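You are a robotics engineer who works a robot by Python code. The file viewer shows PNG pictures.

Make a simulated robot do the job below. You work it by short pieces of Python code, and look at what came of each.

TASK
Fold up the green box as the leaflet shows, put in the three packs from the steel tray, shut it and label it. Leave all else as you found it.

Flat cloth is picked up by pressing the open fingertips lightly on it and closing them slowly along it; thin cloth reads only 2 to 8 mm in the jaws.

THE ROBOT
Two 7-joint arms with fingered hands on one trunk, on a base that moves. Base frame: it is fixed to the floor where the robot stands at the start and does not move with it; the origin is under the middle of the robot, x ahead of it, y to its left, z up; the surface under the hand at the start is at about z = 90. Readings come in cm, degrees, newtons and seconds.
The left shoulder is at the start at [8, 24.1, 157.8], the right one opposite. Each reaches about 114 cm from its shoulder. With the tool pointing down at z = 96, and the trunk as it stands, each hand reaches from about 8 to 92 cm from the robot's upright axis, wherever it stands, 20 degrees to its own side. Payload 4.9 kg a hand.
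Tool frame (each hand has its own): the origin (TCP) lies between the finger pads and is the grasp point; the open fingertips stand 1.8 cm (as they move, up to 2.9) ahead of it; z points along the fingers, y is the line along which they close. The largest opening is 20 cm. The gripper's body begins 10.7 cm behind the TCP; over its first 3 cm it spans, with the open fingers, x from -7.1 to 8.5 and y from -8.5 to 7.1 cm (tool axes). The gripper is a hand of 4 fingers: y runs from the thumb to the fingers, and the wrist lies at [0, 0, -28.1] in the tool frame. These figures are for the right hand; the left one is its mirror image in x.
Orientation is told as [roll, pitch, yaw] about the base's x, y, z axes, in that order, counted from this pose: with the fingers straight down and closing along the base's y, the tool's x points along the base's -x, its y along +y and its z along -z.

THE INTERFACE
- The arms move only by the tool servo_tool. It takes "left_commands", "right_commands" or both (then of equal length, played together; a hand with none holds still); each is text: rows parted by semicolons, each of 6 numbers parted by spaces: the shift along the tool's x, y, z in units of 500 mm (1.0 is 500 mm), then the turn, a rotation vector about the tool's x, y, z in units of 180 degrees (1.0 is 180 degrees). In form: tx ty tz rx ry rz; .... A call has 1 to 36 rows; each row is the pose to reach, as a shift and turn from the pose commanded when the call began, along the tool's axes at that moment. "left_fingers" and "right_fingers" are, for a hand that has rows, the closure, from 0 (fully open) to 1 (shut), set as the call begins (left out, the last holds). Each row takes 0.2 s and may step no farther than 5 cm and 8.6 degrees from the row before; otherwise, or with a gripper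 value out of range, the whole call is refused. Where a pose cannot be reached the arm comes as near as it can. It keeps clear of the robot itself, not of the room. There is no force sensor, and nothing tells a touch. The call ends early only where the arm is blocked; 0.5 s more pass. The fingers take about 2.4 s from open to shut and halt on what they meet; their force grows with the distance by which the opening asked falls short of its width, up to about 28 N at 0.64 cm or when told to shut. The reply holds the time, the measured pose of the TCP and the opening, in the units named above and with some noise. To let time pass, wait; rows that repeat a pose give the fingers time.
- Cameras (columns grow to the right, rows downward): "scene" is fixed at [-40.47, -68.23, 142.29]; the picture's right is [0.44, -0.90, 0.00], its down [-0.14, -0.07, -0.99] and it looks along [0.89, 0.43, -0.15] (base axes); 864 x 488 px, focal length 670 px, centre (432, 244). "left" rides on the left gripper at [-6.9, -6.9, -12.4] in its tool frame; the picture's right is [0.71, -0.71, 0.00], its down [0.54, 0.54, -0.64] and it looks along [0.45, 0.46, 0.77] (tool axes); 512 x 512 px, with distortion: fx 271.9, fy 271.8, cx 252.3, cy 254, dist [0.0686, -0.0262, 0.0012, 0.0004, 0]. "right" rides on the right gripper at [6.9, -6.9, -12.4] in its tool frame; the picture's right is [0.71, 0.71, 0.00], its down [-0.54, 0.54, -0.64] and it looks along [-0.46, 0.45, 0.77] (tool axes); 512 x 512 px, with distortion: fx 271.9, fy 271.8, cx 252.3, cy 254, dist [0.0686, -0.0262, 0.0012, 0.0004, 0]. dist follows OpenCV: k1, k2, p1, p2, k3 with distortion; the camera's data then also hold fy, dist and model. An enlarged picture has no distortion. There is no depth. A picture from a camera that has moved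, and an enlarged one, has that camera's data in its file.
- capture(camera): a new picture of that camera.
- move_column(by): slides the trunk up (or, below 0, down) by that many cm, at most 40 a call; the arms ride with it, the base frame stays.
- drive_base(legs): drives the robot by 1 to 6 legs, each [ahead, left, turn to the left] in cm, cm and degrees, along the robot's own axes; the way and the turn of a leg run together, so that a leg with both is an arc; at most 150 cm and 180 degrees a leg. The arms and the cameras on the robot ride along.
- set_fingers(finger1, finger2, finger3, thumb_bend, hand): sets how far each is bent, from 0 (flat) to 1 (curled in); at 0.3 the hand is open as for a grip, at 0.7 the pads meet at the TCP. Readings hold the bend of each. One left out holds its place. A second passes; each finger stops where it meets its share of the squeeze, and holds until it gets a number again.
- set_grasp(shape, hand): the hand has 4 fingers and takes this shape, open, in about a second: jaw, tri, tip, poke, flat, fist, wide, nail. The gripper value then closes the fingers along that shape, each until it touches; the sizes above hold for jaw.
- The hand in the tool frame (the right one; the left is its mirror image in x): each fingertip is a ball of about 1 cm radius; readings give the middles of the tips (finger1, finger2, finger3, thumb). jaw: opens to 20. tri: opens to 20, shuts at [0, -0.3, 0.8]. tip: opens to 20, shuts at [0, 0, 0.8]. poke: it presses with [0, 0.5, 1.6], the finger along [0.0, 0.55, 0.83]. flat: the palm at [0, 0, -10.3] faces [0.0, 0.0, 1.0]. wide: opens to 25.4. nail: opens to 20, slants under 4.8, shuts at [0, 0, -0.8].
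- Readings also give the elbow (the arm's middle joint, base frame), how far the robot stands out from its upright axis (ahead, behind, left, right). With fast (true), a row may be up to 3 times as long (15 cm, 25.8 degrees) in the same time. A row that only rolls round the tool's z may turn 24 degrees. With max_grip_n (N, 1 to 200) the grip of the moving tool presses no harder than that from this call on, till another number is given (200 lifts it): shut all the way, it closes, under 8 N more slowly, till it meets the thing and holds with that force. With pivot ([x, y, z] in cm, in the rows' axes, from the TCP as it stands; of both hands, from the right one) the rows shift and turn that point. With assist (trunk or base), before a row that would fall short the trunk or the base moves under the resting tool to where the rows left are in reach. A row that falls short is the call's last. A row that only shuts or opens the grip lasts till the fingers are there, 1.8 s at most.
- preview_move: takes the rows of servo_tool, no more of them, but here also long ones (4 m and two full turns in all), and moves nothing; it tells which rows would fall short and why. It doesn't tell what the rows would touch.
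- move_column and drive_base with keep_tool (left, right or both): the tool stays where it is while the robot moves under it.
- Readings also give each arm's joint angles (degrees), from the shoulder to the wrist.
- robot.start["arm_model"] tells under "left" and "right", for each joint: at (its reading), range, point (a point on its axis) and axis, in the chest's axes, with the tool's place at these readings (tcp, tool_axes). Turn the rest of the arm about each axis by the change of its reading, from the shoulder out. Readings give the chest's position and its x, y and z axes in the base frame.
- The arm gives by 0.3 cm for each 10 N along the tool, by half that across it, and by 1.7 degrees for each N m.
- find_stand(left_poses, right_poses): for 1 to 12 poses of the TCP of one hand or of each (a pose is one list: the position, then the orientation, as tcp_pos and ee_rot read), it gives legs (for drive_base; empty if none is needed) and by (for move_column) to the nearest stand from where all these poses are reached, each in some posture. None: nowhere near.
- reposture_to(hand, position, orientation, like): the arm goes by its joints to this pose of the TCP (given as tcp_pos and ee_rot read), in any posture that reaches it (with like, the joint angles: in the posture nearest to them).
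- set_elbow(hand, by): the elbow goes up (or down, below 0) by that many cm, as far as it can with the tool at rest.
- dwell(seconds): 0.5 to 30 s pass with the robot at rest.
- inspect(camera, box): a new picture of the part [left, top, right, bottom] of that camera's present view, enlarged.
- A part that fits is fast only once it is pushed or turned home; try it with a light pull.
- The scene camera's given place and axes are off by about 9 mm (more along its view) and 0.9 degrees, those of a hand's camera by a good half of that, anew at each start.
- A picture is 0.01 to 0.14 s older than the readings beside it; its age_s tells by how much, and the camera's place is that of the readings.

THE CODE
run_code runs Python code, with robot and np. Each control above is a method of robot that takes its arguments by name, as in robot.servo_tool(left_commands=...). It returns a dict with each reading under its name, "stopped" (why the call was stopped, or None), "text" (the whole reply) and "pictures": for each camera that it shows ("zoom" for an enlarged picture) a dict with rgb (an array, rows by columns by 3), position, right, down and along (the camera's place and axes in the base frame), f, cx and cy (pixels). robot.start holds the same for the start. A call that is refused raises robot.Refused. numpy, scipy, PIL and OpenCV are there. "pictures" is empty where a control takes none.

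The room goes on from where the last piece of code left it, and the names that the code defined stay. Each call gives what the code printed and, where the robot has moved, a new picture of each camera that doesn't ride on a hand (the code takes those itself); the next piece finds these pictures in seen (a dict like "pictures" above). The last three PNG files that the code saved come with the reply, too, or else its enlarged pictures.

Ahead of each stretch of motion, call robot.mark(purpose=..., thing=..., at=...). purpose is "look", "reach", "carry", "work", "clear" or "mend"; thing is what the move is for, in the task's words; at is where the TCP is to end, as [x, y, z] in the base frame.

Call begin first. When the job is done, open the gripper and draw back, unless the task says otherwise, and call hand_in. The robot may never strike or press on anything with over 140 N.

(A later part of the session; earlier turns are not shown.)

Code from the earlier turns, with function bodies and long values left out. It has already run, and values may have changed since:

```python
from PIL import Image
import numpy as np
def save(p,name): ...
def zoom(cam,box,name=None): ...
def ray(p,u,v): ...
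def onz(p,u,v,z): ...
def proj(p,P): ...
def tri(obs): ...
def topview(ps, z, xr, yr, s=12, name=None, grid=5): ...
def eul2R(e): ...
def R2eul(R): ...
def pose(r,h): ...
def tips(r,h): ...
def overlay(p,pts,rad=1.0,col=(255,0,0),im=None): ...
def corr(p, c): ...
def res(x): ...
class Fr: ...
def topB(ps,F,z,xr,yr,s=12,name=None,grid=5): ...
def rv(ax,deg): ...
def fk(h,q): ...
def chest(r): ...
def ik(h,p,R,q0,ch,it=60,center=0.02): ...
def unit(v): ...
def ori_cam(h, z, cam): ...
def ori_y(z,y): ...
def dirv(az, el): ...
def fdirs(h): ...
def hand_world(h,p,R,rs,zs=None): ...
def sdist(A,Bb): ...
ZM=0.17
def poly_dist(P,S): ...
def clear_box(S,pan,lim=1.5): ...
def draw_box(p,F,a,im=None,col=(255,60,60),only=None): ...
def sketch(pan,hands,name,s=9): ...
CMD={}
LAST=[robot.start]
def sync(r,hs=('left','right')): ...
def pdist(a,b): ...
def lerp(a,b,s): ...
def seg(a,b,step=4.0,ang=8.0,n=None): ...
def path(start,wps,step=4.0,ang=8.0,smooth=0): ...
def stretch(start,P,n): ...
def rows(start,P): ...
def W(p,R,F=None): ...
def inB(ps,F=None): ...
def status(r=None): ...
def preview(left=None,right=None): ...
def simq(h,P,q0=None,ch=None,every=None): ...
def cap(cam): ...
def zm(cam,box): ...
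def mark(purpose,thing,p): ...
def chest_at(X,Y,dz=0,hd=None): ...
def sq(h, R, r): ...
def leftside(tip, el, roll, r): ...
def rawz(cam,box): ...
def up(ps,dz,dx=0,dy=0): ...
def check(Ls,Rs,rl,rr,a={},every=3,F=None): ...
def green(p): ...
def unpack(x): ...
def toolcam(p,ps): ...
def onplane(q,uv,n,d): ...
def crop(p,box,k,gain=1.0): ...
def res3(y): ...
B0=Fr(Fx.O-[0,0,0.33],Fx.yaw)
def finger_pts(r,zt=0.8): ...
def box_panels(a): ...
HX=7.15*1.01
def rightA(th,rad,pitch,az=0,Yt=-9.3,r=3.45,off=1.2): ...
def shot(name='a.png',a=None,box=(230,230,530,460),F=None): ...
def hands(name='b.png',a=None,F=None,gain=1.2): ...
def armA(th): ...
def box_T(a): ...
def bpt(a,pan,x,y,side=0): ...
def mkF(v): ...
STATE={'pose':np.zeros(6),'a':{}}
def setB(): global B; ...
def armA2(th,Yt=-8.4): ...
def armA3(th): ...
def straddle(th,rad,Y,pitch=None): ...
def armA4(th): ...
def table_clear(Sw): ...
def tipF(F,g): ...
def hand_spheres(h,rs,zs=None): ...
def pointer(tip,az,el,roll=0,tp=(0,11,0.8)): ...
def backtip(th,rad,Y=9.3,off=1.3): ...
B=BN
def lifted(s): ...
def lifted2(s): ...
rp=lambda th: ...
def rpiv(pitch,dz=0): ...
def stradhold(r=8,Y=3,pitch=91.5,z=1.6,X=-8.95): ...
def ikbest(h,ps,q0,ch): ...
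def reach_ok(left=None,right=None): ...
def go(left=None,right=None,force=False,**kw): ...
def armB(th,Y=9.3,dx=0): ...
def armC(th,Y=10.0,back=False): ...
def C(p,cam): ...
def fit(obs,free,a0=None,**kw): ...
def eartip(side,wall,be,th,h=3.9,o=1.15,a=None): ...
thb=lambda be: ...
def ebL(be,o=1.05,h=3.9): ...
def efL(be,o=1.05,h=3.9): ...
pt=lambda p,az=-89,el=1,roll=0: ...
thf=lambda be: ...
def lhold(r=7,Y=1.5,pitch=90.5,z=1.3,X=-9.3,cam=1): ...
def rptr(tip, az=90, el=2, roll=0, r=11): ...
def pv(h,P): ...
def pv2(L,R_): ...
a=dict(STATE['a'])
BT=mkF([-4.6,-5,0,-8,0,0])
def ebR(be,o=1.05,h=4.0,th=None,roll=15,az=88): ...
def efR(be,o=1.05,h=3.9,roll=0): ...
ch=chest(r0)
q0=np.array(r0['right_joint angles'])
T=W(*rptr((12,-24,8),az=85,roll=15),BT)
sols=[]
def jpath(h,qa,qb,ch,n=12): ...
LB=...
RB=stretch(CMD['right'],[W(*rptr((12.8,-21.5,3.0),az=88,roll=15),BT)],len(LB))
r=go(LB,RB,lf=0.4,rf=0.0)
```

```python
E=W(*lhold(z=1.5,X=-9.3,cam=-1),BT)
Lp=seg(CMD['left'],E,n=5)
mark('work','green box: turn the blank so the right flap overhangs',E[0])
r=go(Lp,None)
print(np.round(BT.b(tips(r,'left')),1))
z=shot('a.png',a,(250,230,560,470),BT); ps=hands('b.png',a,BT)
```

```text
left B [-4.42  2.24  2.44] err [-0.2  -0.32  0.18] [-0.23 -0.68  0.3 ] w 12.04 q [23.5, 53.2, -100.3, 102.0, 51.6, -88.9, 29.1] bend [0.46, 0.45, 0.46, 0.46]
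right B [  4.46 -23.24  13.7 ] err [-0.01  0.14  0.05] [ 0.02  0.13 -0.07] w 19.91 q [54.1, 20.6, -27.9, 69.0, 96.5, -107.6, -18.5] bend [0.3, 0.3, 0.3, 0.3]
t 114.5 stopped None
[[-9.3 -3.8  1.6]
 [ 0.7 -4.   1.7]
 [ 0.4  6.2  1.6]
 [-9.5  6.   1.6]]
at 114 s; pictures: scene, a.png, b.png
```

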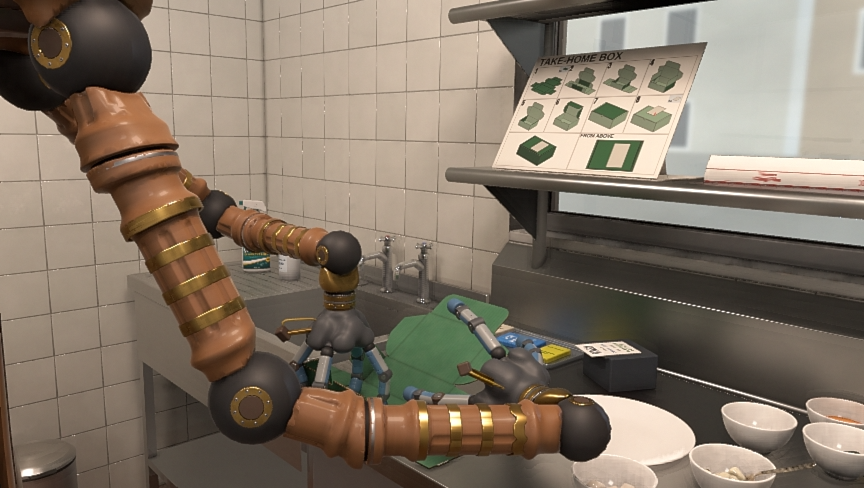

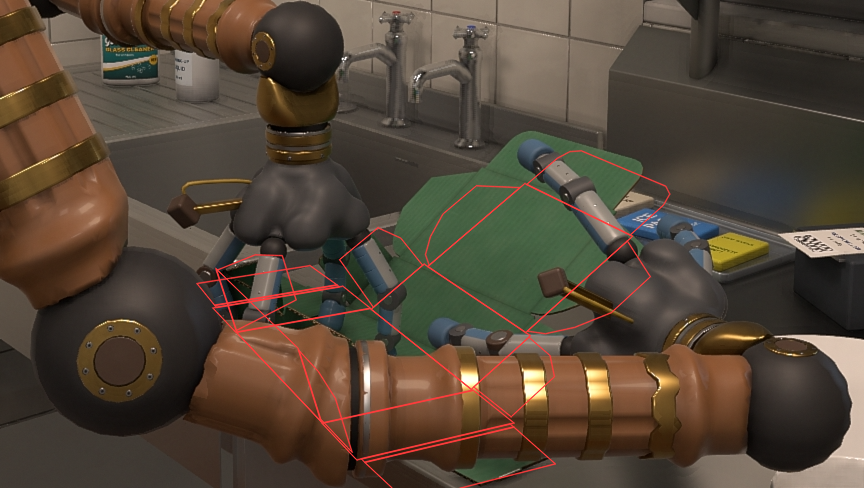

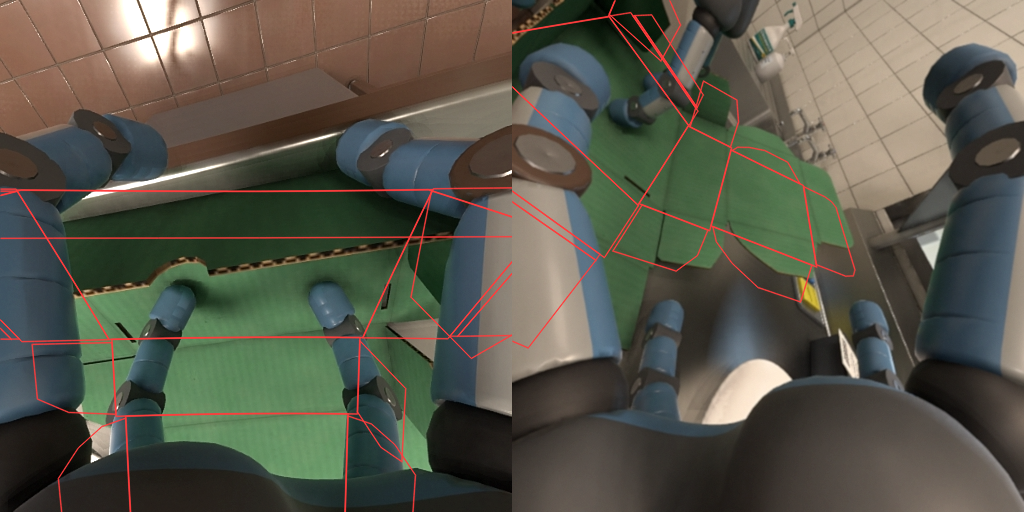

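```python
zR=zm('right',(80,100,360,380)); zL=zm('left',(60,150,460,450)); zS=zm('scene',(370,285,530,375))
def sv(name,*zs,g=1.5): Image.fromarray(np.hstack([np.clip(z['rgb']*g,0,255).astype(np.uint8) for z in zs])).save(name)
sv('a.png',zR,zL); sv('b.png',zS,g=1.2)
```

```text
at 114 s; pictures: a.png, b.png
```

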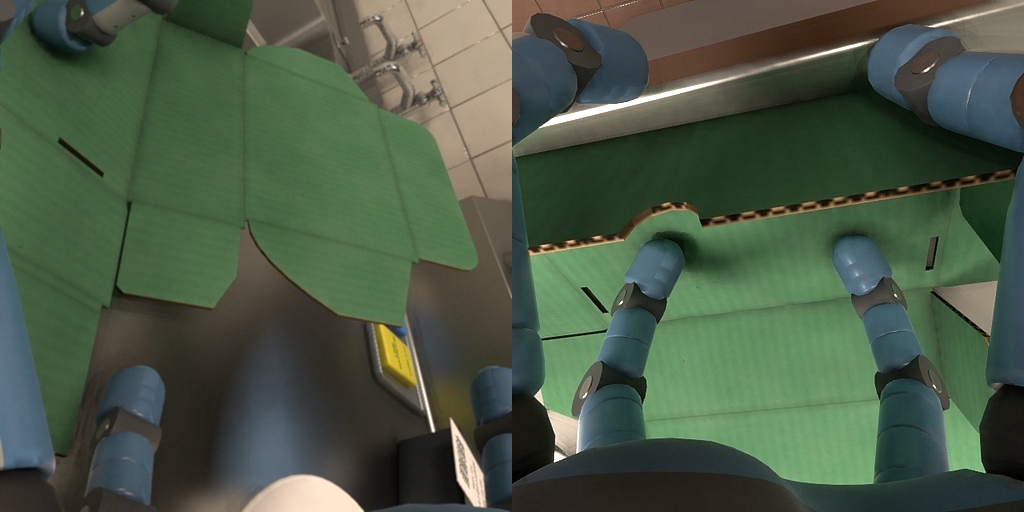

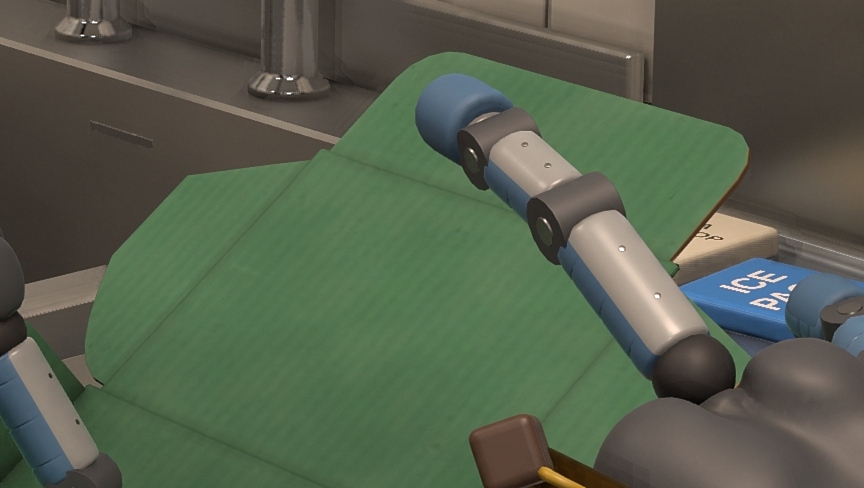

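```python
obs=[(zR,(81,157),'base',3.75,-10.6,1),(zR,(117,289),'ebR',7.4,-17.6,1),(zR,(214,306),'ebR',12.5,-17.6,1),(zR,(66,454),'iR',6.5,-26.2,1),(zR,(402,323),'dR',25.2,-16.4,1),
(zL,(595-512,300),'base',3.75,-10.6,1),(zL,(932-512,253),'base',3.75,10.6,1),(zS,(188,176),'dL',25.2,16.4,1),(zS,(325,149),'lid',28.1,10.05,1),(zS,(679,264),'lid',28.1,-10.05,1)]
F,af=fit(obs,['b','l'],dict(f=80,b=33,ebL=88,efL=86))
setB(); a=dict(STATE['a']); print(a)
ps=hands('b.png',a)
print(np.round(B.b(tips(r,'left')),1)); print(np.round(B.b(tips(r,'right')),1))
```

```text
pose [-4.03 -4.59 -0.01  2.94 -0.04 -0.48] {'b': (np.float64(35.5), np.float64(2.2)), 'l': (np.float64(-1.3), np.float64(3.3))} res mm [1.4 0.9 0.4 0.6 2.6 2.  3.8 3.1 2.  2.8]
{'f': 80, 'b': np.float64(35.48476948698543), 'ebL': 88, 'efL': 86, 'l': np.float64(-1.290156675442779)}
[[-10.5  -2.3   1.6]
 [ -0.6  -4.4   1.7]
 [  1.    5.6   1.6]
 [ -8.7   7.3   1.6]]
[[  2.6 -21.8  24.2]
 [ 15.5 -25.   16.4]
 [  7.8 -23.8   3. ]
 [ -5.2 -20.5  10.8]]
at 114 s; pictures: b.png
```

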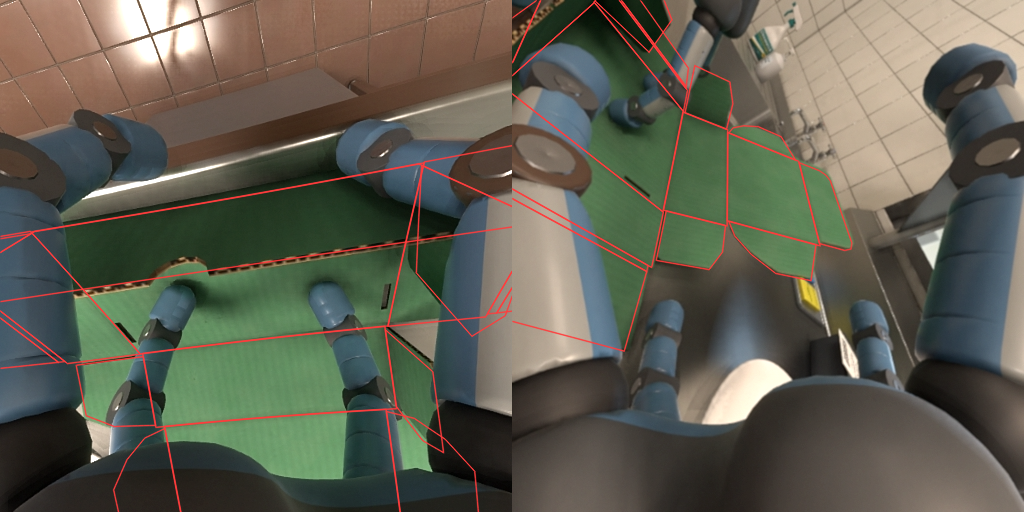

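```python
a['b']=34.5
thr=lambda be:np.interp(be,[0,45,90,130,160],[34.5,38,36,32,29.5])
def ebR(be,o=1.05,h=4.0,th=None,roll=15,az=88): return rptr(eartip(-1,'b',be,thr(be) if th is None else th,h=h,o=o),az=az,roll=roll)
thfR=lambda be:np.interp(be,[0,45,90,130,160],[80,82,80,78,76])
def efR(be,o=1.05,h=3.9,roll=8): return rptr(eartip(-1,'f',be,thfR(be),h=h,o=o),az=np.interp(be,[0,150],[76,86]),roll=roll)
HL=(CMD['left'][0]+[0,0,-0.27],CMD['left'][1])
A1=[rptr((11,-22,2.4),az=82,roll=15),rptr((12.4,-19.6,2.0),az=86,roll=15),rptr((12.3,-16.4,1.95),az=88,roll=15)]
A2=[ebR(b,h=h) for b,h in zip([12,30,48,66,84,102,119,135,148,158],[4.7,4.2,3.9,3.7,3.6,3.5,3.5,3.5,3.5,3.5])]
S=[W(*x) for x in A1+A2+[ebR(90),ebR(0),rptr((0,-18,8),az=82),efR(0),efR(50),efR(100),efR(158),efR(90),rptr((-9,-24,4),az=65,el=0)]]
print(pv2([HL],S))
for x,be in zip(A1+A2,[0,0,0,12,30,48,66,84,102,119,135,148,158]):
    aa=dict(a); aa.update(ebR=be,b=thr(be)); check([HL],[W(*x)],7,11,aa)
print([np.round(pdist(x,y),1) for x,y in zip([CMD['right']]+S,S[:13])])
```

```text
every row is in reach
0 hh 12.2 tabL -0.0 tabR 1.3 L {'base': -0.3, 'front': -0.4, 'efL': 0.5} R {}
0 hh 10.5 tabL -0.0 tabR 0.9 L {'base': -0.3, 'front': -0.4, 'efL': 0.5} R {'ebR': 1.0}
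0 hh 7.9 tabL -0.0 tabR 0.8 L {'base': -0.3, 'front': -0.4, 'efL': 0.5} R {'ebR': -0.1}
0 hh 8.6 tabL -0.0 tabR 1.9 L {'base': -0.3, 'front': -0.4, 'efL': 0.5} R {'ebR': -0.3}
0 hh 9.1 tabL -0.0 tabR 3.0 L {'base': -0.3, 'front': -0.4, 'efL': 0.5} R {'ebR': -0.3}
0 hh 9.2 tabL -0.0 tabR 4.0 L {'base': -0.3, 'front': -0.4, 'efL': 0.5} R {'ebR': -0.3}
0 hh 8.4 tabL -0.0 tabR 4.7 L {'base': -0.3, 'front': -0.4, 'efL': 0.5} R {'ebR': -0.3}
0 hh 7.0 tabL -0.0 tabR 5.2 L {'base': -0.3, 'front': -0.4, 'efL': 0.5} R {'ebR': -0.3}
0 hh 5.7 tabL -0.0 tabR 5.2 L {'base': -0.3, 'front': -0.4, 'efL': 0.5} R {'ebR': -0.2}
0 hh 4.3 tabL -0.0 tabR 5.0 L {'base': -0.3, 'front': -0.4, 'efL': 0.5} R {'ebR': -0.2}
0 hh 3.2 tabL -0.0 tabR 4.4 L {'base': -0.3, 'front': -0.4, 'efL': 0.5} R {'ebR': -0.2}
0 hh 2.6 tabL -0.0 tabR 3.8 L {'base': -0.3, 'front': -0.4, 'efL': 0.5} R {'ebR': -0.2}
0 hh 2.3 tabL -0.0 tabR 3.2 L {'base': -0.3, 'front': -0.4, 'efL': 0.5} R {'back': 1.5, 'ebR': -0.2}
[array([3.6, 4.9]), array([2.6, 4. ]), array([3.1, 2. ]), array([1.7, 0. ]), array([1.9, 0. ]), array([1.8, 0. ]), array([1.6, 0. ]), array([1.6, 0. ]), array([1.6, 0. ]), array([1.5, 0. ]), array([1.4, 0. ]), array([1.1, 0. ]), array([0.9, 0. ])]
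at 114 s; pictures: scene
```

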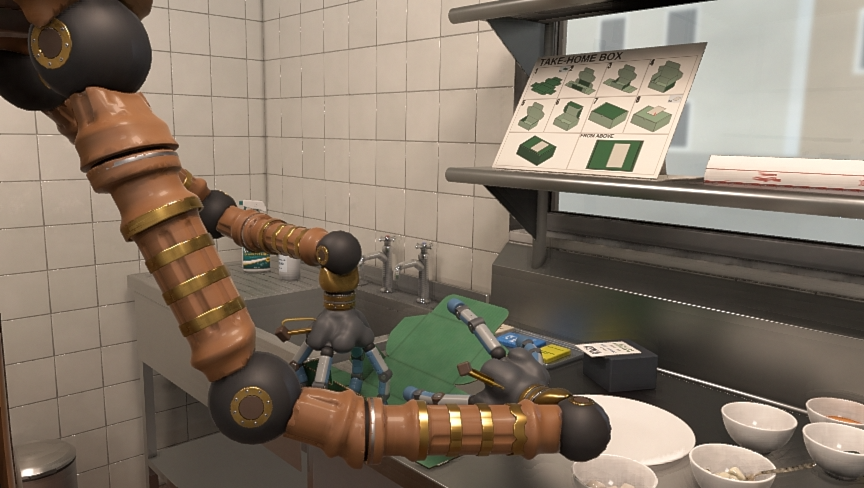

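```python
HL=W(*lhold(z=1.42,X=-9.3,pitch=91.5,cam=-1),BT)
Rp=[W(*x) for x in A1]
mark('reach','green box: back-right ear',Rp[-1][0])
r=go(seg(CMD['left'],HL,n=3),Rp)
print(np.round(B.b(tips(r,'left')),1)); print(np.round(B.b(tips(r,'right')),1))
ps=hands('b.png',a); zR=zm('right',(80,200,280,400)); sv('a.png',zR)
```

```text
left B [-4.74  1.57  2.49] err [-0.18 -0.35  0.4 ] [-0.37 -1.17 -0.  ] w 12.04 q [23.2, 53.2, -100.0, 101.6, 52.2, -89.0, 28.5] bend [0.46, 0.46, 0.46, 0.46]
right B [  9.4  -16.69  12.65] err [-0.04  0.04  0.05] [0.25 0.09 0.32] w 19.91 q [41.5, 29.4, -30.0, 54.7, 99.7, -107.1, -25.2] bend [0.3, 0.3, 0.3, 0.3]
t 115.6 stopped None
[[-10.5  -2.3   1.7]
 [ -0.9  -4.2   1.7]
 [  1.    5.6   1.7]
 [ -8.7   7.3   1.6]]
[[  6.7 -15.5  23.1]
 [ 19.9 -16.1  15.4]
 [ 12.2 -16.3   2. ]
 [ -1.2 -15.7   9.8]]
at 116 s; pictures: scene, b.png, a.png
```

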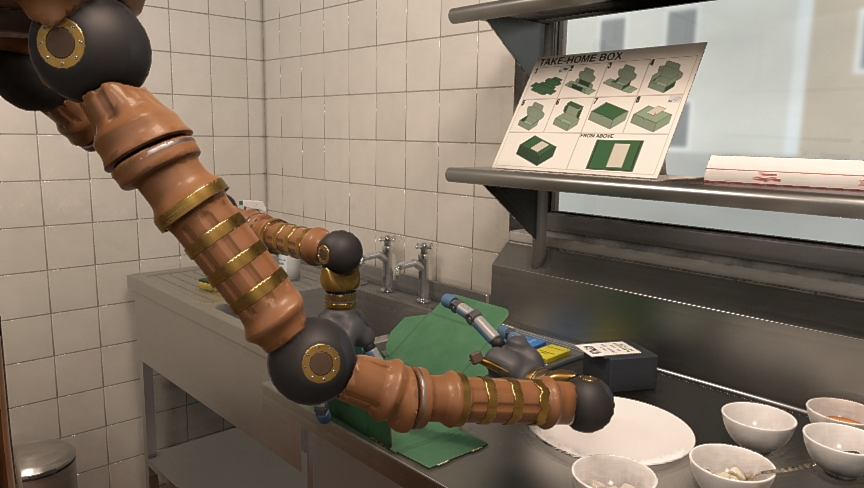

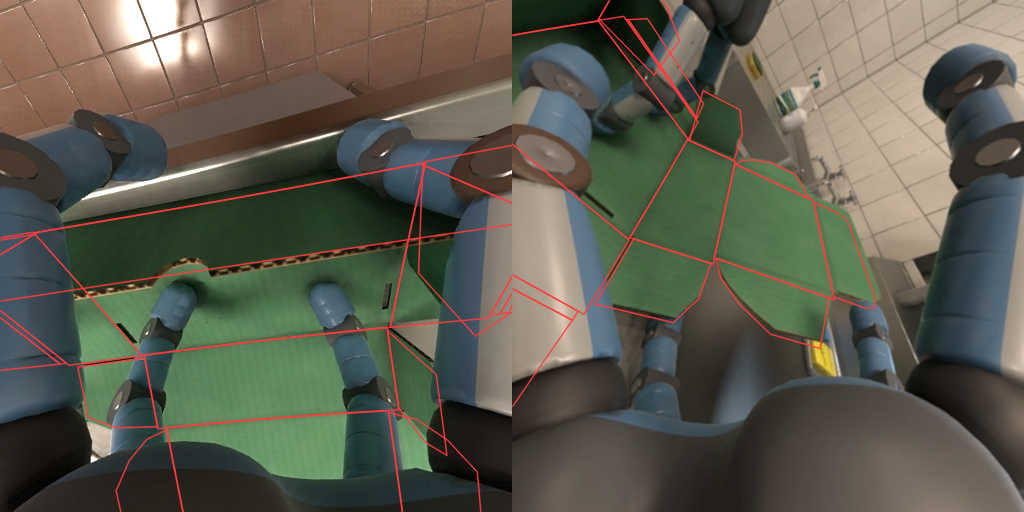

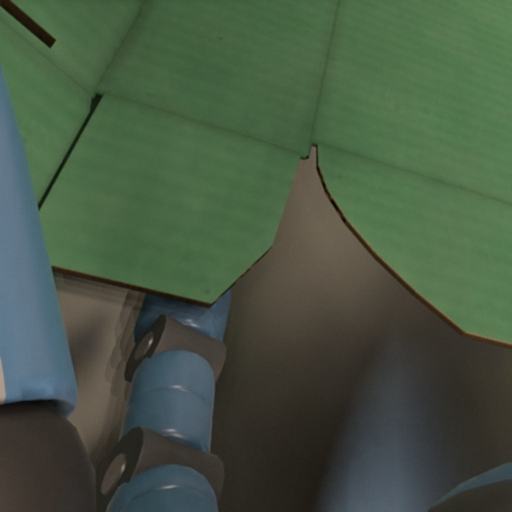

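```python
Rp=[W(*x) for x in A2]
mark('work','green box: fold the back-right ear in',Rp[-1][0])
r=go(None,Rp)
print(np.round(B.b(tips(r,'left')),1)); print(np.round(B.b(tips(r,'right')),1))
a.update(b=30,ebR=157)
ps=hands('b.png',a)
```

```text
left B [-4.76  1.63  2.73] err [-0.21 -0.29  0.64] [-0.31 -1.25 -0.  ] w 12.0 q [23.2, 53.3, -100.0, 101.6, 52.2, -89.1, 28.5] bend [0.46, 0.46, 0.46, 0.46]
right B [ 6.01 -7.41 15.1 ] err [-0.07  0.08  0.11] [0.22 0.1  0.22] w 19.95 q [42.6, 17.8, -32.4, 75.5, 97.6, -101.9, -14.8] bend [0.3, 0.3, 0.31, 0.3]
t 118.1 stopped None
[[-10.5  -2.3   2. ]
 [ -0.9  -4.1   1.9]
 [  1.    5.5   2. ]
 [ -8.7   7.4   1.8]]
[[ 3.3 -6.2 25.6]
 [16.5 -6.8 17.8]
 [ 8.8 -6.9  4.7]
 [-4.6 -6.4 12.2]]
at 118 s; pictures: scene, b.png
```

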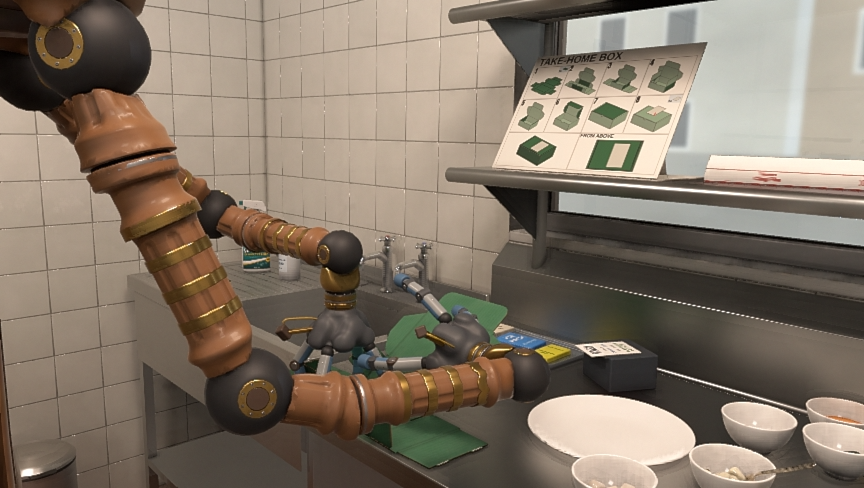

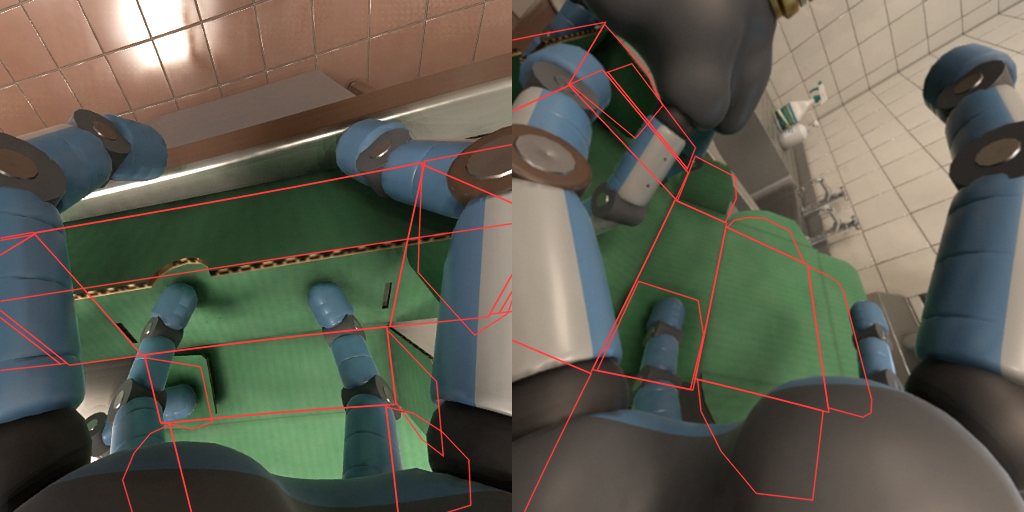

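```python
a.update(b=35,ebR=84)
def under(th,h=4.9,o=1.5,Y=-10):
    t=np.radians(th); return (HX+h*np.cos(t)+o*np.sin(t),Y,0.2+h*np.sin(t)-o*np.cos(t))
A3=[(ebR(128,1.3,3.6,roll=18),35),(ebR(95,1.7,3.9,roll=23),35),(rptr((9.3,-13.4,4.8),88,2,28),35),(rptr((11.9,-13.2,2.0),88,2,33),35),(rptr((12.0,-10.2,1.8),88,2,33),38),(rptr(under(52),88,2,33),52),(rptr(under(64),88,2,33),64),
    (rptr((11.2,-12.4,3.7),87,2,32),58),(rptr((9.6,-14.6,3.9),86,2,29),55),(rptr((5.2,-16.2,4.0),84,2,25),55),(rptr((0.6,-17.9,4.0),82,2,21),55),(rptr((-3.9,-19.4,4.0),80,2,17),55),(rptr((-8.2,-19.9,4.0),78,2,13),55),(rptr((-10.0,-18.6,3.9),77,2,10),55),(efR(0,1.7),55)]
S=[W(*x) for x,_ in A3]
print(pv2([CMD['left']],S+[W(*efR(b)) for b in(40,80,120,158)]))
for (x,b),p0 in zip(A3,[CMD['right']]+S):
    aa=dict(a); aa.update(b=b); print(np.round(pdist(p0,W(*x)),1),end=' '); check([CMD['left']],[W(*x)],7,11,aa)
for be in(40,80,120,158):
    aa=dict(a); aa.update(b=55,efR=be,f=thfR(be)); check([CMD['left']],[W(*efR(be))],7,11,aa)
```

```text
every row is in reach
[3. 3.] 0 hh 4.3 tabL 0.0 tabR 4.9 L {'base': -0.3, 'front': -0.5, 'efL': 0.4} R {'ebR': -1.2}
[3.4 5. ] 0 hh 6.8 tabL 0.0 tabR 5.5 L {'base': -0.3, 'front': -0.5, 'efL': 0.4} R {'ebR': -0.6}
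[2.7 5. ] 0 hh 7.1 tabL 0.0 tabR 3.6 L {'base': -0.3, 'front': -0.5, 'efL': 0.4} R {'ebR': 0.8}
[3.7 5. ] 0 hh 5.7 tabL 0.0 tabR 0.9 L {'base': -0.3, 'front': -0.5, 'efL': 0.4} R {'back': 1.2, 'ebR': 1.2}
[3. 0.] 0 hh 3.2 tabL 0.0 tabR 0.7 L {'base': -0.3, 'front': -0.5, 'efL': 0.4} R {'back': 0.2, 'ebR': 0.2}
[1.5 0. ] 0 hh 3.4 tabL 0.0 tabR 2.0 L {'base': -0.3, 'front': -0.5, 'efL': 0.4} R {'back': 0.0, 'lid': 1.4, 'ebR': 0.0}
[1.1 0. ] 0 hh 3.9 tabL 0.0 tabR 2.8 L {'base': -0.3, 'front': -0.5, 'efL': 0.4} R {'back': 0.0, 'lid': 1.2, 'ebR': 0.1, 'dR': 1.3}
[2.4 1.4] 0 hh 4.9 tabL 0.0 tabR 2.5 L {'base': -0.3, 'front': -0.5, 'efL': 0.4} R {'back': 0.7, 'ebR': 0.7}
[2.4 3.2] 0 hh 7.3 tabL 0.0 tabR 2.8 L {'base': -0.3, 'front': -0.5, 'efL': 0.4} R {}
[4.  4.5] 0 hh 9.2 tabL 0.0 tabR 2.9 L {'base': -0.3, 'front': -0.5, 'efL': 0.4} R {'efR': 1.3}
[4.2 4.5] 0 hh 10.1 tabL 0.0 tabR 2.9 L {'base': -0.3, 'front': -0.5, 'efL': 0.4} R {}
[4.1 4.5] 0 hh 12.3 tabL 0.0 tabR 2.9 L {'base': -0.3, 'front': -0.5, 'efL': 0.4} R {}
[3.6 4.5] 0 hh 14.4 tabL 0.0 tabR 2.9 L {'base': -0.3, 'front': -0.5, 'efL': 0.4} R {'efR': 0.8}
[1.7 3.2] 0 hh 13.4 tabL 0.0 tabR 3.2 L {'base': -0.3, 'front': -0.5, 'efL': 0.4} R {'efR': 0.9}
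[2.2 2.3] 0 hh 11.4 tabL 0.0 tabR 2.9 L {'base': -0.3, 'front': -0.5, 'efL': 0.4} R {'efR': 0.4}
0 hh 9.4 tabL 0.0 tabR 3.3 L {'base': -0.3, 'front': -0.3, 'efL': 0.6} R {'efR': -0.3}
0 hh 6.0 tabL 0.0 tabR 3.8 L {'base': -0.3, 'front': -0.4, 'efL': 0.5} R {'efR': -0.3}
0 hh 3.3 tabL 0.0 tabR 3.9 L {'base': -0.3, 'front': -0.6, 'efL': 0.3} R {'efR': -0.2}
0 hh 3.6 tabL 0.0 tabR 3.6 L {'base': -0.3, 'front': -0.9, 'efL': 0.2} R {'front': 1.1, 'efR': -0.2}
at 118 s; pictures: scene
```

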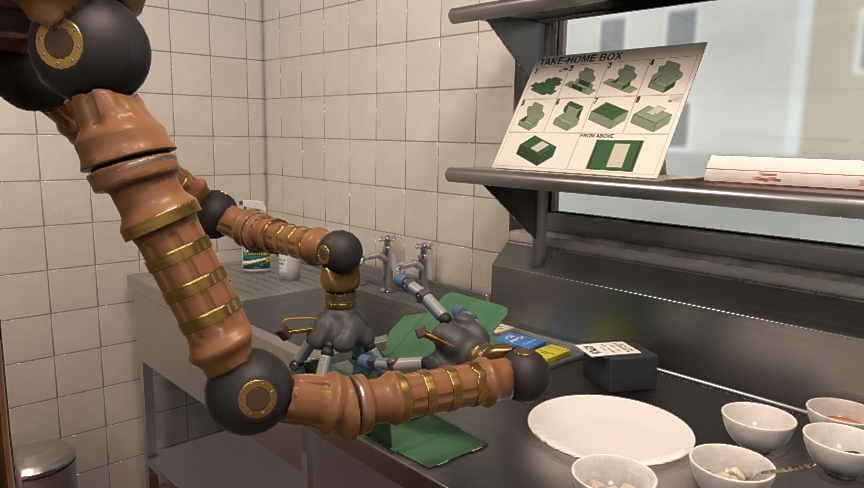

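```python
A3[4]=(rptr((12.1,-9.9,1.8),88,2,33),38); A3[5]=(rptr(under(52,Y=-9.7,o=1.55),88,2,33),52); A3[6]=(rptr(under(65,Y=-9.7,o=1.55),88,2,33),65)
S=[W(*x) for x,_ in A3]
mark('work','green box: raise the back wall again',S[6][0])
r=go(None,S[:7])
a.update(b=64); ps=hands('a.png',a)
mark('reach','green box: front-right ear',S[-1][0])
r=go(None,S[7:])
print(np.round(B.b(tips(r,'left')),1)); print(np.round(B.b(tips(r,'right')),1))
a.update(b=55); ps=hands('b.png',a); z=shot('c.png',a,(250,230,560,470))
```

```text
left B [-4.75  1.62  2.69] err [-0.2 -0.3  0.6] [-0.31 -1.25  0.1 ] w 11.92 q [23.2, 53.3, -100.0, 101.6, 52.2, -89.0, 28.5] bend [0.46, 0.46, 0.46, 0.46]
right B [  4.61 -10.06  13.4 ] err [-0.08 -0.09  0.16] [-0.17  0.17  0.01] w 19.95 q [45.4, 17.4, -32.2, 73.8, 96.5, -105.0, -35.0] bend [0.3, 0.3, 0.29, 0.3]
t 120.0 stopped None
left B [-4.73  1.65  2.69] err [-0.18 -0.27  0.6 ] [-0.4  -1.31 -0.1 ] w 12.02 q [23.4, 53.3, -100.0, 101.5, 52.3, -88.9, 28.2] bend [0.46, 0.46, 0.46, 0.46]
right B [-11.05 -16.45  14.54] err [ 0.11  0.09 -0.19] [0.01 0.27 0.1 ] w 19.92 q [105.3, 52.4, -123.1, 99.1, 141.3, -65.8, -28.2] bend [0.3, 0.3, 0.3, 0.3]
t 124.8 stopped None
[[-10.5  -2.2   1.9]
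 [ -0.9  -4.2   1.8]
 [  1.1   5.6   2. ]
 [ -8.7   7.5   1.8]]
[[-12.2 -14.9  25.3]
 [ -0.4 -18.2  15.9]
 [ -9.5 -16.4   3.6]
 [-21.4 -13.1  13. ]]
at 125 s; pictures: scene, a.png, b.png, c.png
```

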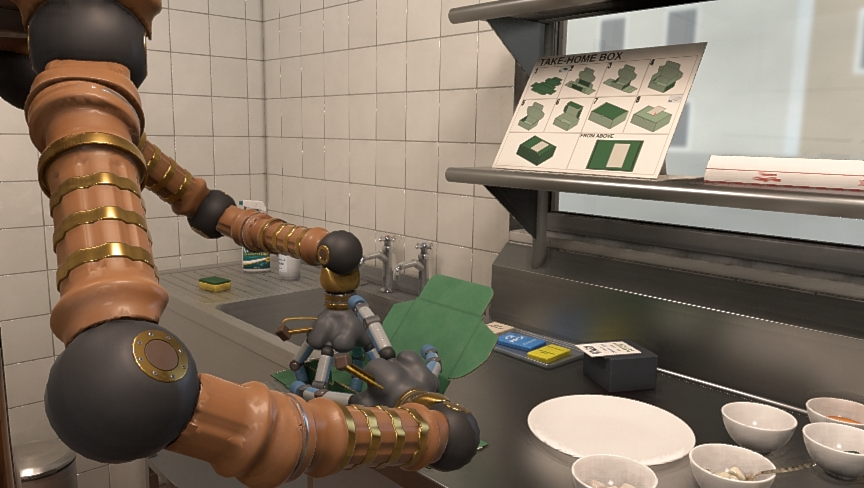

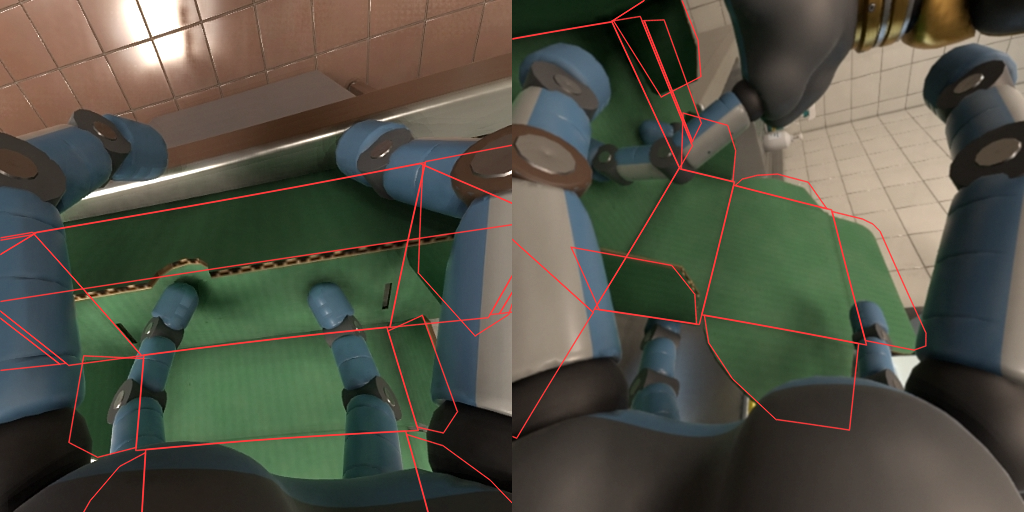

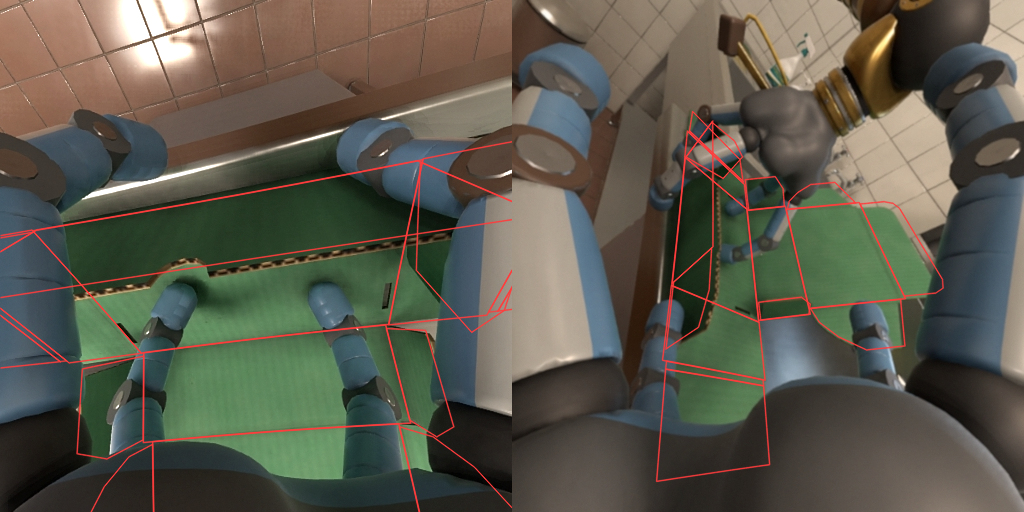

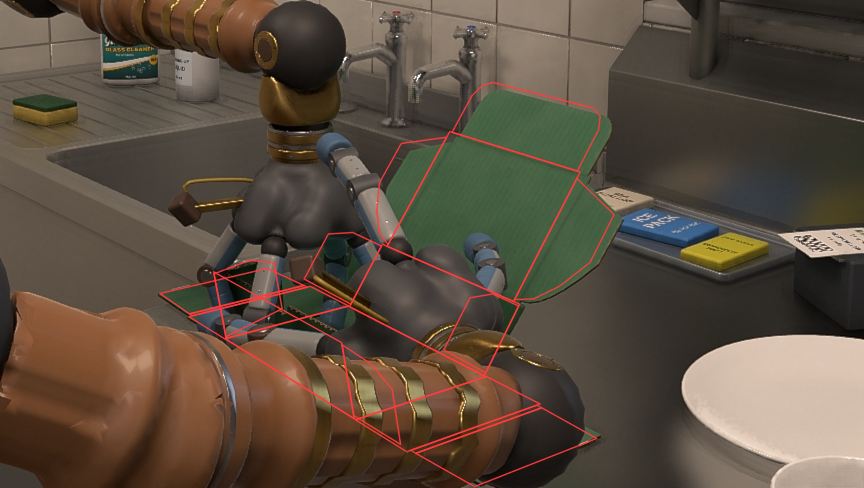

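```python
a.update(b=52)
thfR=lambda be:np.interp(be,[0,45,90,130,160],[81,83,81,79,77])
Rp=[W(*efR(b)) for b in [14,32,50,68,86,103,119,135,148,158]]
mark('work','green box: fold the front-right ear in',Rp[-1][0])
r=go(None,Rp)
print(np.round(B.b(tips(r,'left')),1)); print(np.round(B.b(tips(r,'right')),1))
a.update(f=78,efR=157)
ps=hands('b.png',a)
```

```text
left B [-4.75  1.65  2.71] err [-0.2  -0.27  0.62] [-0.32 -1.25 -0.1 ] w 12.0 q [23.3, 53.3, -100.0, 101.5, 52.2, -89.0, 28.3] bend [0.46, 0.46, 0.46, 0.46]
right B [-7.02 -7.33 15.54] err [ 0.01  0.14 -0.05] [-0.01 -0.16 -0.38] w 19.93 q [90.0, 49.5, -118.2, 97.5, 139.8, -63.7, -24.9] bend [0.3, 0.3, 0.3, 0.3]
t 127.3 stopped None
[[-10.5  -2.2   1.9]
 [ -1.   -4.2   1.8]
 [  1.    5.6   2. ]
 [ -8.8   7.5   1.8]]
[[ -8.5  -6.   26.3]
 [  3.8  -7.3  17. ]
 [ -5.5  -6.9   4.8]
 [-17.8  -5.8  13.9]]
at 127 s; pictures: scene, b.png
```

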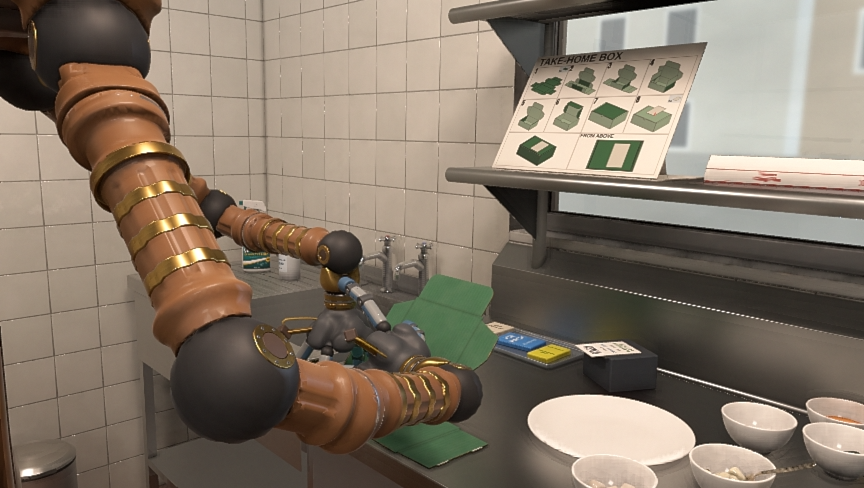

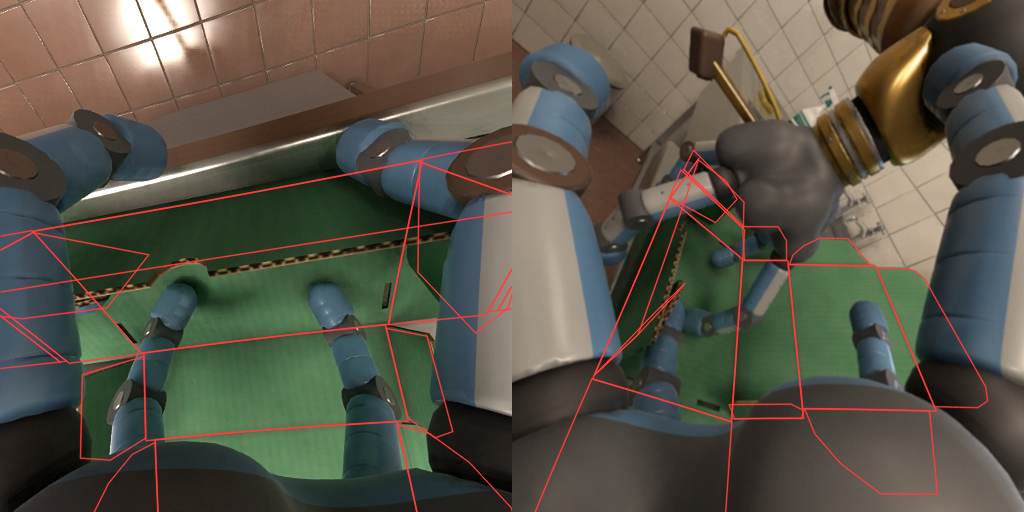

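```python
HLu=(HL[0]+[0,0,0.8],HL[1])
p,R=CMD['right']; ex=B.R[:,0]
Rp=[(p,R),(p,R),(p-0.7*ex,R),(p-1.4*ex,R)]
mark('work','green box: turn the blank so the right flap overhangs',Rp[-1][0])
r=go([HLu]*4,Rp)
print(np.round(BT.b(tips(r,'left')),1)); print(np.round(BT.b(tips(r,'right')),1))
a.update(f=75,efR=140)
ps=hands('b.png',a,BT); z=shot('c.png',a,(250,250,560,488),BT)
```

```text
left B [-4.72  1.82  3.02] err [-0.16 -0.1   0.13] [ 0.04 -0.17 -0.01] w 12.0 q [23.3, 54.0, -99.9, 101.5, 54.0, -89.2, 28.2] bend [0.46, 0.46, 0.46, 0.46]
right B [-8.37 -7.53 15.76] err [ 0.05 -0.06  0.17] [ 0.09 -0.09 -0.08] w 19.92 q [92.0, 49.9, -119.7, 99.0, 139.3, -64.0, -25.0] bend [0.3, 0.3, 0.3, 0.3]
t 129.3 stopped None
[[-9.4 -3.5  2.3]
 [ 0.3 -3.6  2. ]
 [ 0.5  6.3  2.2]
 [-9.4  6.3  2.3]]
[[ -7.9  -7.5  26.5]
 [  4.3  -6.3  17.2]
 [ -4.8  -8.    4.8]
 [-17.2  -9.1  14.2]]
at 129 s; pictures: scene, b.png, c.png
```

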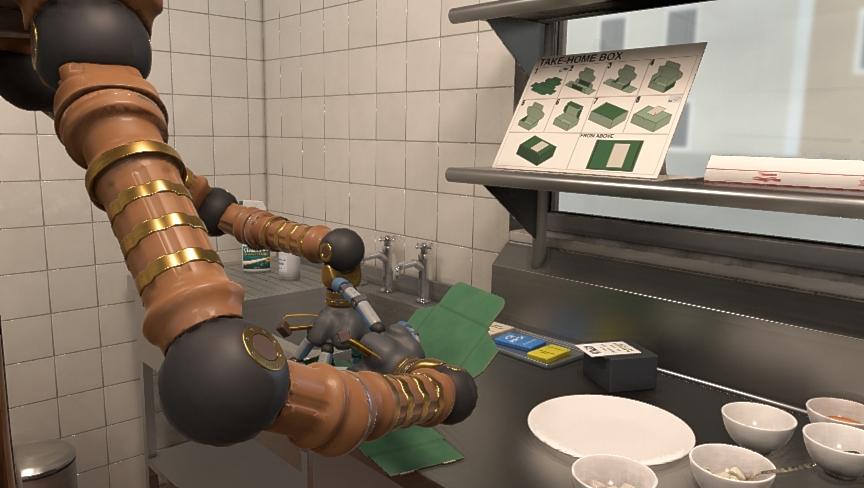

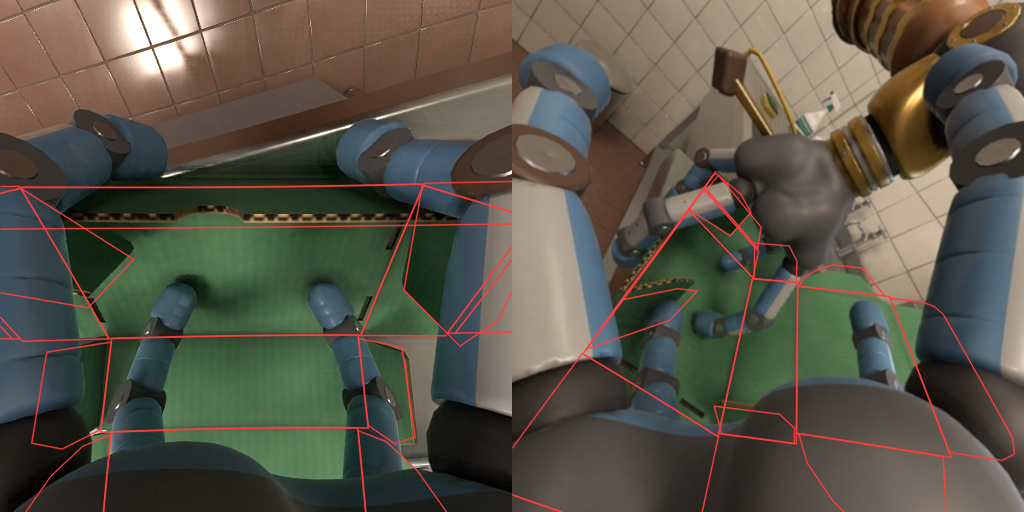

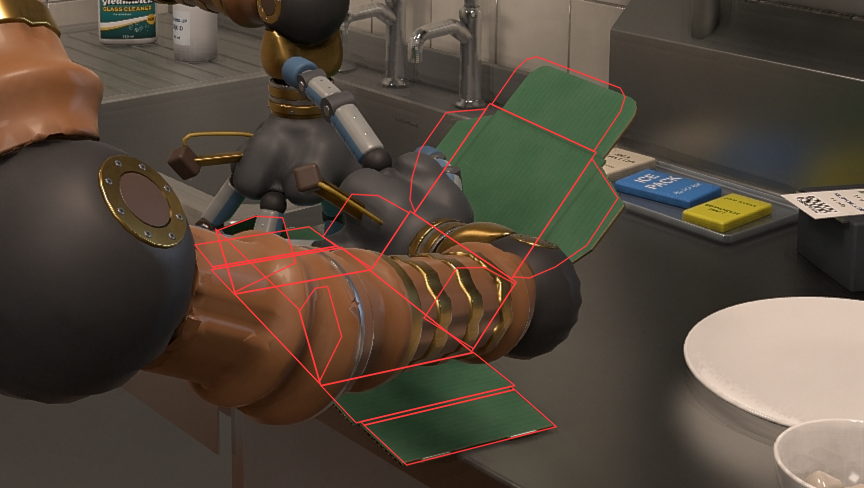

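```python
STATE['pose']=np.array([-4.6,-5,0,-8,0,0.]); setB()
a=dict(f=73,b=50,ebL=88,efL=86,ebR=85,efR=88)
def rf2(tip,az=78,el=2,roll=10,r=11):
    p,R=rptr((0,0,0),az,el,roll); return np.array(tip,float)-R@np.array([0,r,0.8]),R
def sidetip(side,ph,dl,s,o=1.2,X=0):
    # point s along the flap from the main crease, offset o to the outside; strip creases bent dl each
    d=lambda t:np.array([0,side*np.cos(np.radians(t)),np.sin(np.radians(t))]); n=lambda t:np.array([0,side*np.sin(np.radians(t)),-np.cos(np.radians(t))])
    p=np.array([X,side*11.3,ZM+0.1])
    if s<=7.35: return p+s*d(ph)+o*n(ph)
    return p+7.35*d(ph)+0.66*d(ph+dl)+(s-8.0)*d(ph+2*dl)+o*n(ph+2*dl)
print(inB(CMD['right']))
G1=[rptr((-3.6,-10.6,5.2),92,2,8),rptr((-3.6,-13.8,5.6),88,2,8),rptr((-6.8,-16.6,5.2),84,2,9),rptr((-10.6,-19,3.6),81,2,10),rptr((-13.6,-21.2,0.8),78,2,10)]
G1+=path(G1[-1],[rf2((-8.0,-28.2,2.0)),rf2((-8.0,-28.2,-1.5)),rf2((-4.9,-24.6,-1.45))],step=4.4)
dl=lambda ph:max(0,0.26*ph-8)
phs=[4,14,26,38,50,61,71,80,87,91]
G2=[rf2(sidetip(-1,ph,dl(ph),np.interp(ph,[0,90],[13.2,12.0]),X=np.interp(ph,[0,90],[-4.9,-4.0])),az=np.interp(ph,[0,90],[78,86])) for ph in phs]
HL=W(*lhold(z=1.42,X=-9.3,pitch=91.5,cam=-1),BT)
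print(pv2([HL],[W(*x) for x in G1+G2]))
S=[W(*x) for x in G1+G2]
for x,p0,ph in zip(S,[CMD['right']]+S,[0]*len(G1)+phs):
    aa=dict(a); aa.update(oR=ph,sR=dl(ph),iR=dl(ph)); print(np.round(pdist(p0,x),1),end=' '); check([HL],[x],7,11,aa)
print(simq('right',S))
```

```text
(array([-6.35, -8.45, 15.58]), array([[-0.14,  0.98, -0.12],
       [ 0.02,  0.12,  0.99],
       [ 0.99,  0.14, -0.03]]))
right hand would fall short: row 5, 6, 7, 8 (row 5: joint 1, 5 at its end (1 is at the shoulder); short by 1.2 cm and 1.0 degrees; another posture of the arm reaches the last pose; with assist the robot looks for a place from which the rows are in reach)
[2.9 4.9] 0 hh 5.7 tabL 0.0 tabR 4.0 L {'base': -0.3, 'front': -0.2} R {'efR': -1.1}
[3.1 4. ] 0 hh 8.2 tabL 0.0 tabR 4.4 L {'base': -0.3, 'front': -0.2} R {'efR': 1.3}
[4.4 4.1] 0 hh 10.0 tabL 0.0 tabR 4.5 L {'base': -0.3, 'front': -0.2} R {}
[4.9 3.1] 0 hh 12.0 tabL 0.0 tabR 6.3 L {'base': -0.3, 'front': -0.2} R {}
[4.6 3. ] 0 hh 15.2 tabL 0.0 tabR 8.9 L {'base': -0.3, 'front': -0.2} R {}
[3.3 0. ] 0 hh 17.4 tabL 0.0 tabR 9.9 L {'base': -0.3, 'front': -0.2} R {}
[3.3 0. ] 0 hh 18.3 tabL 0.0 tabR 7.6 L {'base': -0.3, 'front': -0.2} R {}
[3.3 0. ] 0 hh 19.2 tabL 0.0 tabR 5.9 L {'base': -0.3, 'front': -0.2} R {}
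[3.3 0. ] 0 hh 20.1 tabL 0.0 tabR 5.4 L {'base': -0.3, 'front': -0.2} R {}
[3.5 0. ] 0 hh 19.9 tabL 0.0 tabR 5.1 L {'base': -0.3, 'front': -0.2} R {}
[2.4 0. ] 0 hh 17.6 tabL 0.0 tabR 3.2 L {'base': -0.3, 'front': -0.2} R {'iR': 0.3}
[2.4 0. ] 0 hh 15.3 tabL 0.0 tabR 1.2 L {'base': -0.3, 'front': -0.2} R {'iR': 0.2}
[1.4 0.4] 0 hh 15.4 tabL 0.0 tabR 1.2 L {'base': -0.3, 'front': -0.2} R {'iR': -0.2}
[2.3 0.9] 0 hh 15.6 tabL 0.0 tabR 2.0 L {'base': -0.3, 'front': -0.2} R {'iR': -0.2}
[2.7 1.1] 0 hh 15.7 tabL 0.0 tabR 4.0 L {'base': -0.3, 'front': -0.2} R {'iR': -0.2}
[2.9 1.1] 0 hh 15.5 tabL 0.0 tabR 6.4 L {'base': -0.3, 'front': -0.2} R {'iR': -0.1}
[3.1 1.1] 0 hh 13.6 tabL 0.0 tabR 8.0 L {'base': -0.3, 'front': -0.2} R {'iR': -0.1}
[2.7 1. ] 0 hh 11.7 tabL 0.0 tabR 7.4 L {'base': -0.3, 'front': -0.2} R {'iR': -0.1}
[2.4 0.9] 0 hh 9.4 tabL 0.0 tabR 6.7 L {'base': -0.3, 'front': -0.2} R {'iR': -0.1}
[2.1 0.8] 0 hh 7.3 tabL 0.0 tabR 6.1 L {'base': -0.3, 'front': -0.2} R {'iR': -0.0}
[1.6 0.6] 0 hh 5.9 tabL 0.0 tabR 5.6 L {'base': -0.3, 'front': -0.2} R {'iR': -0.0}
[0.9 0.3] 0 hh 5.1 tabL 0.0 tabR 5.4 L {'base': -0.3, 'front': -0.2} R {'iR': -0.0}
(array([ 103.26,   56.18, -139.88,  104.74,  150.  ,  -50.84,  -45.46]), np.float64(1.2269753222818591))
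at 129 s; pictures: scene
```

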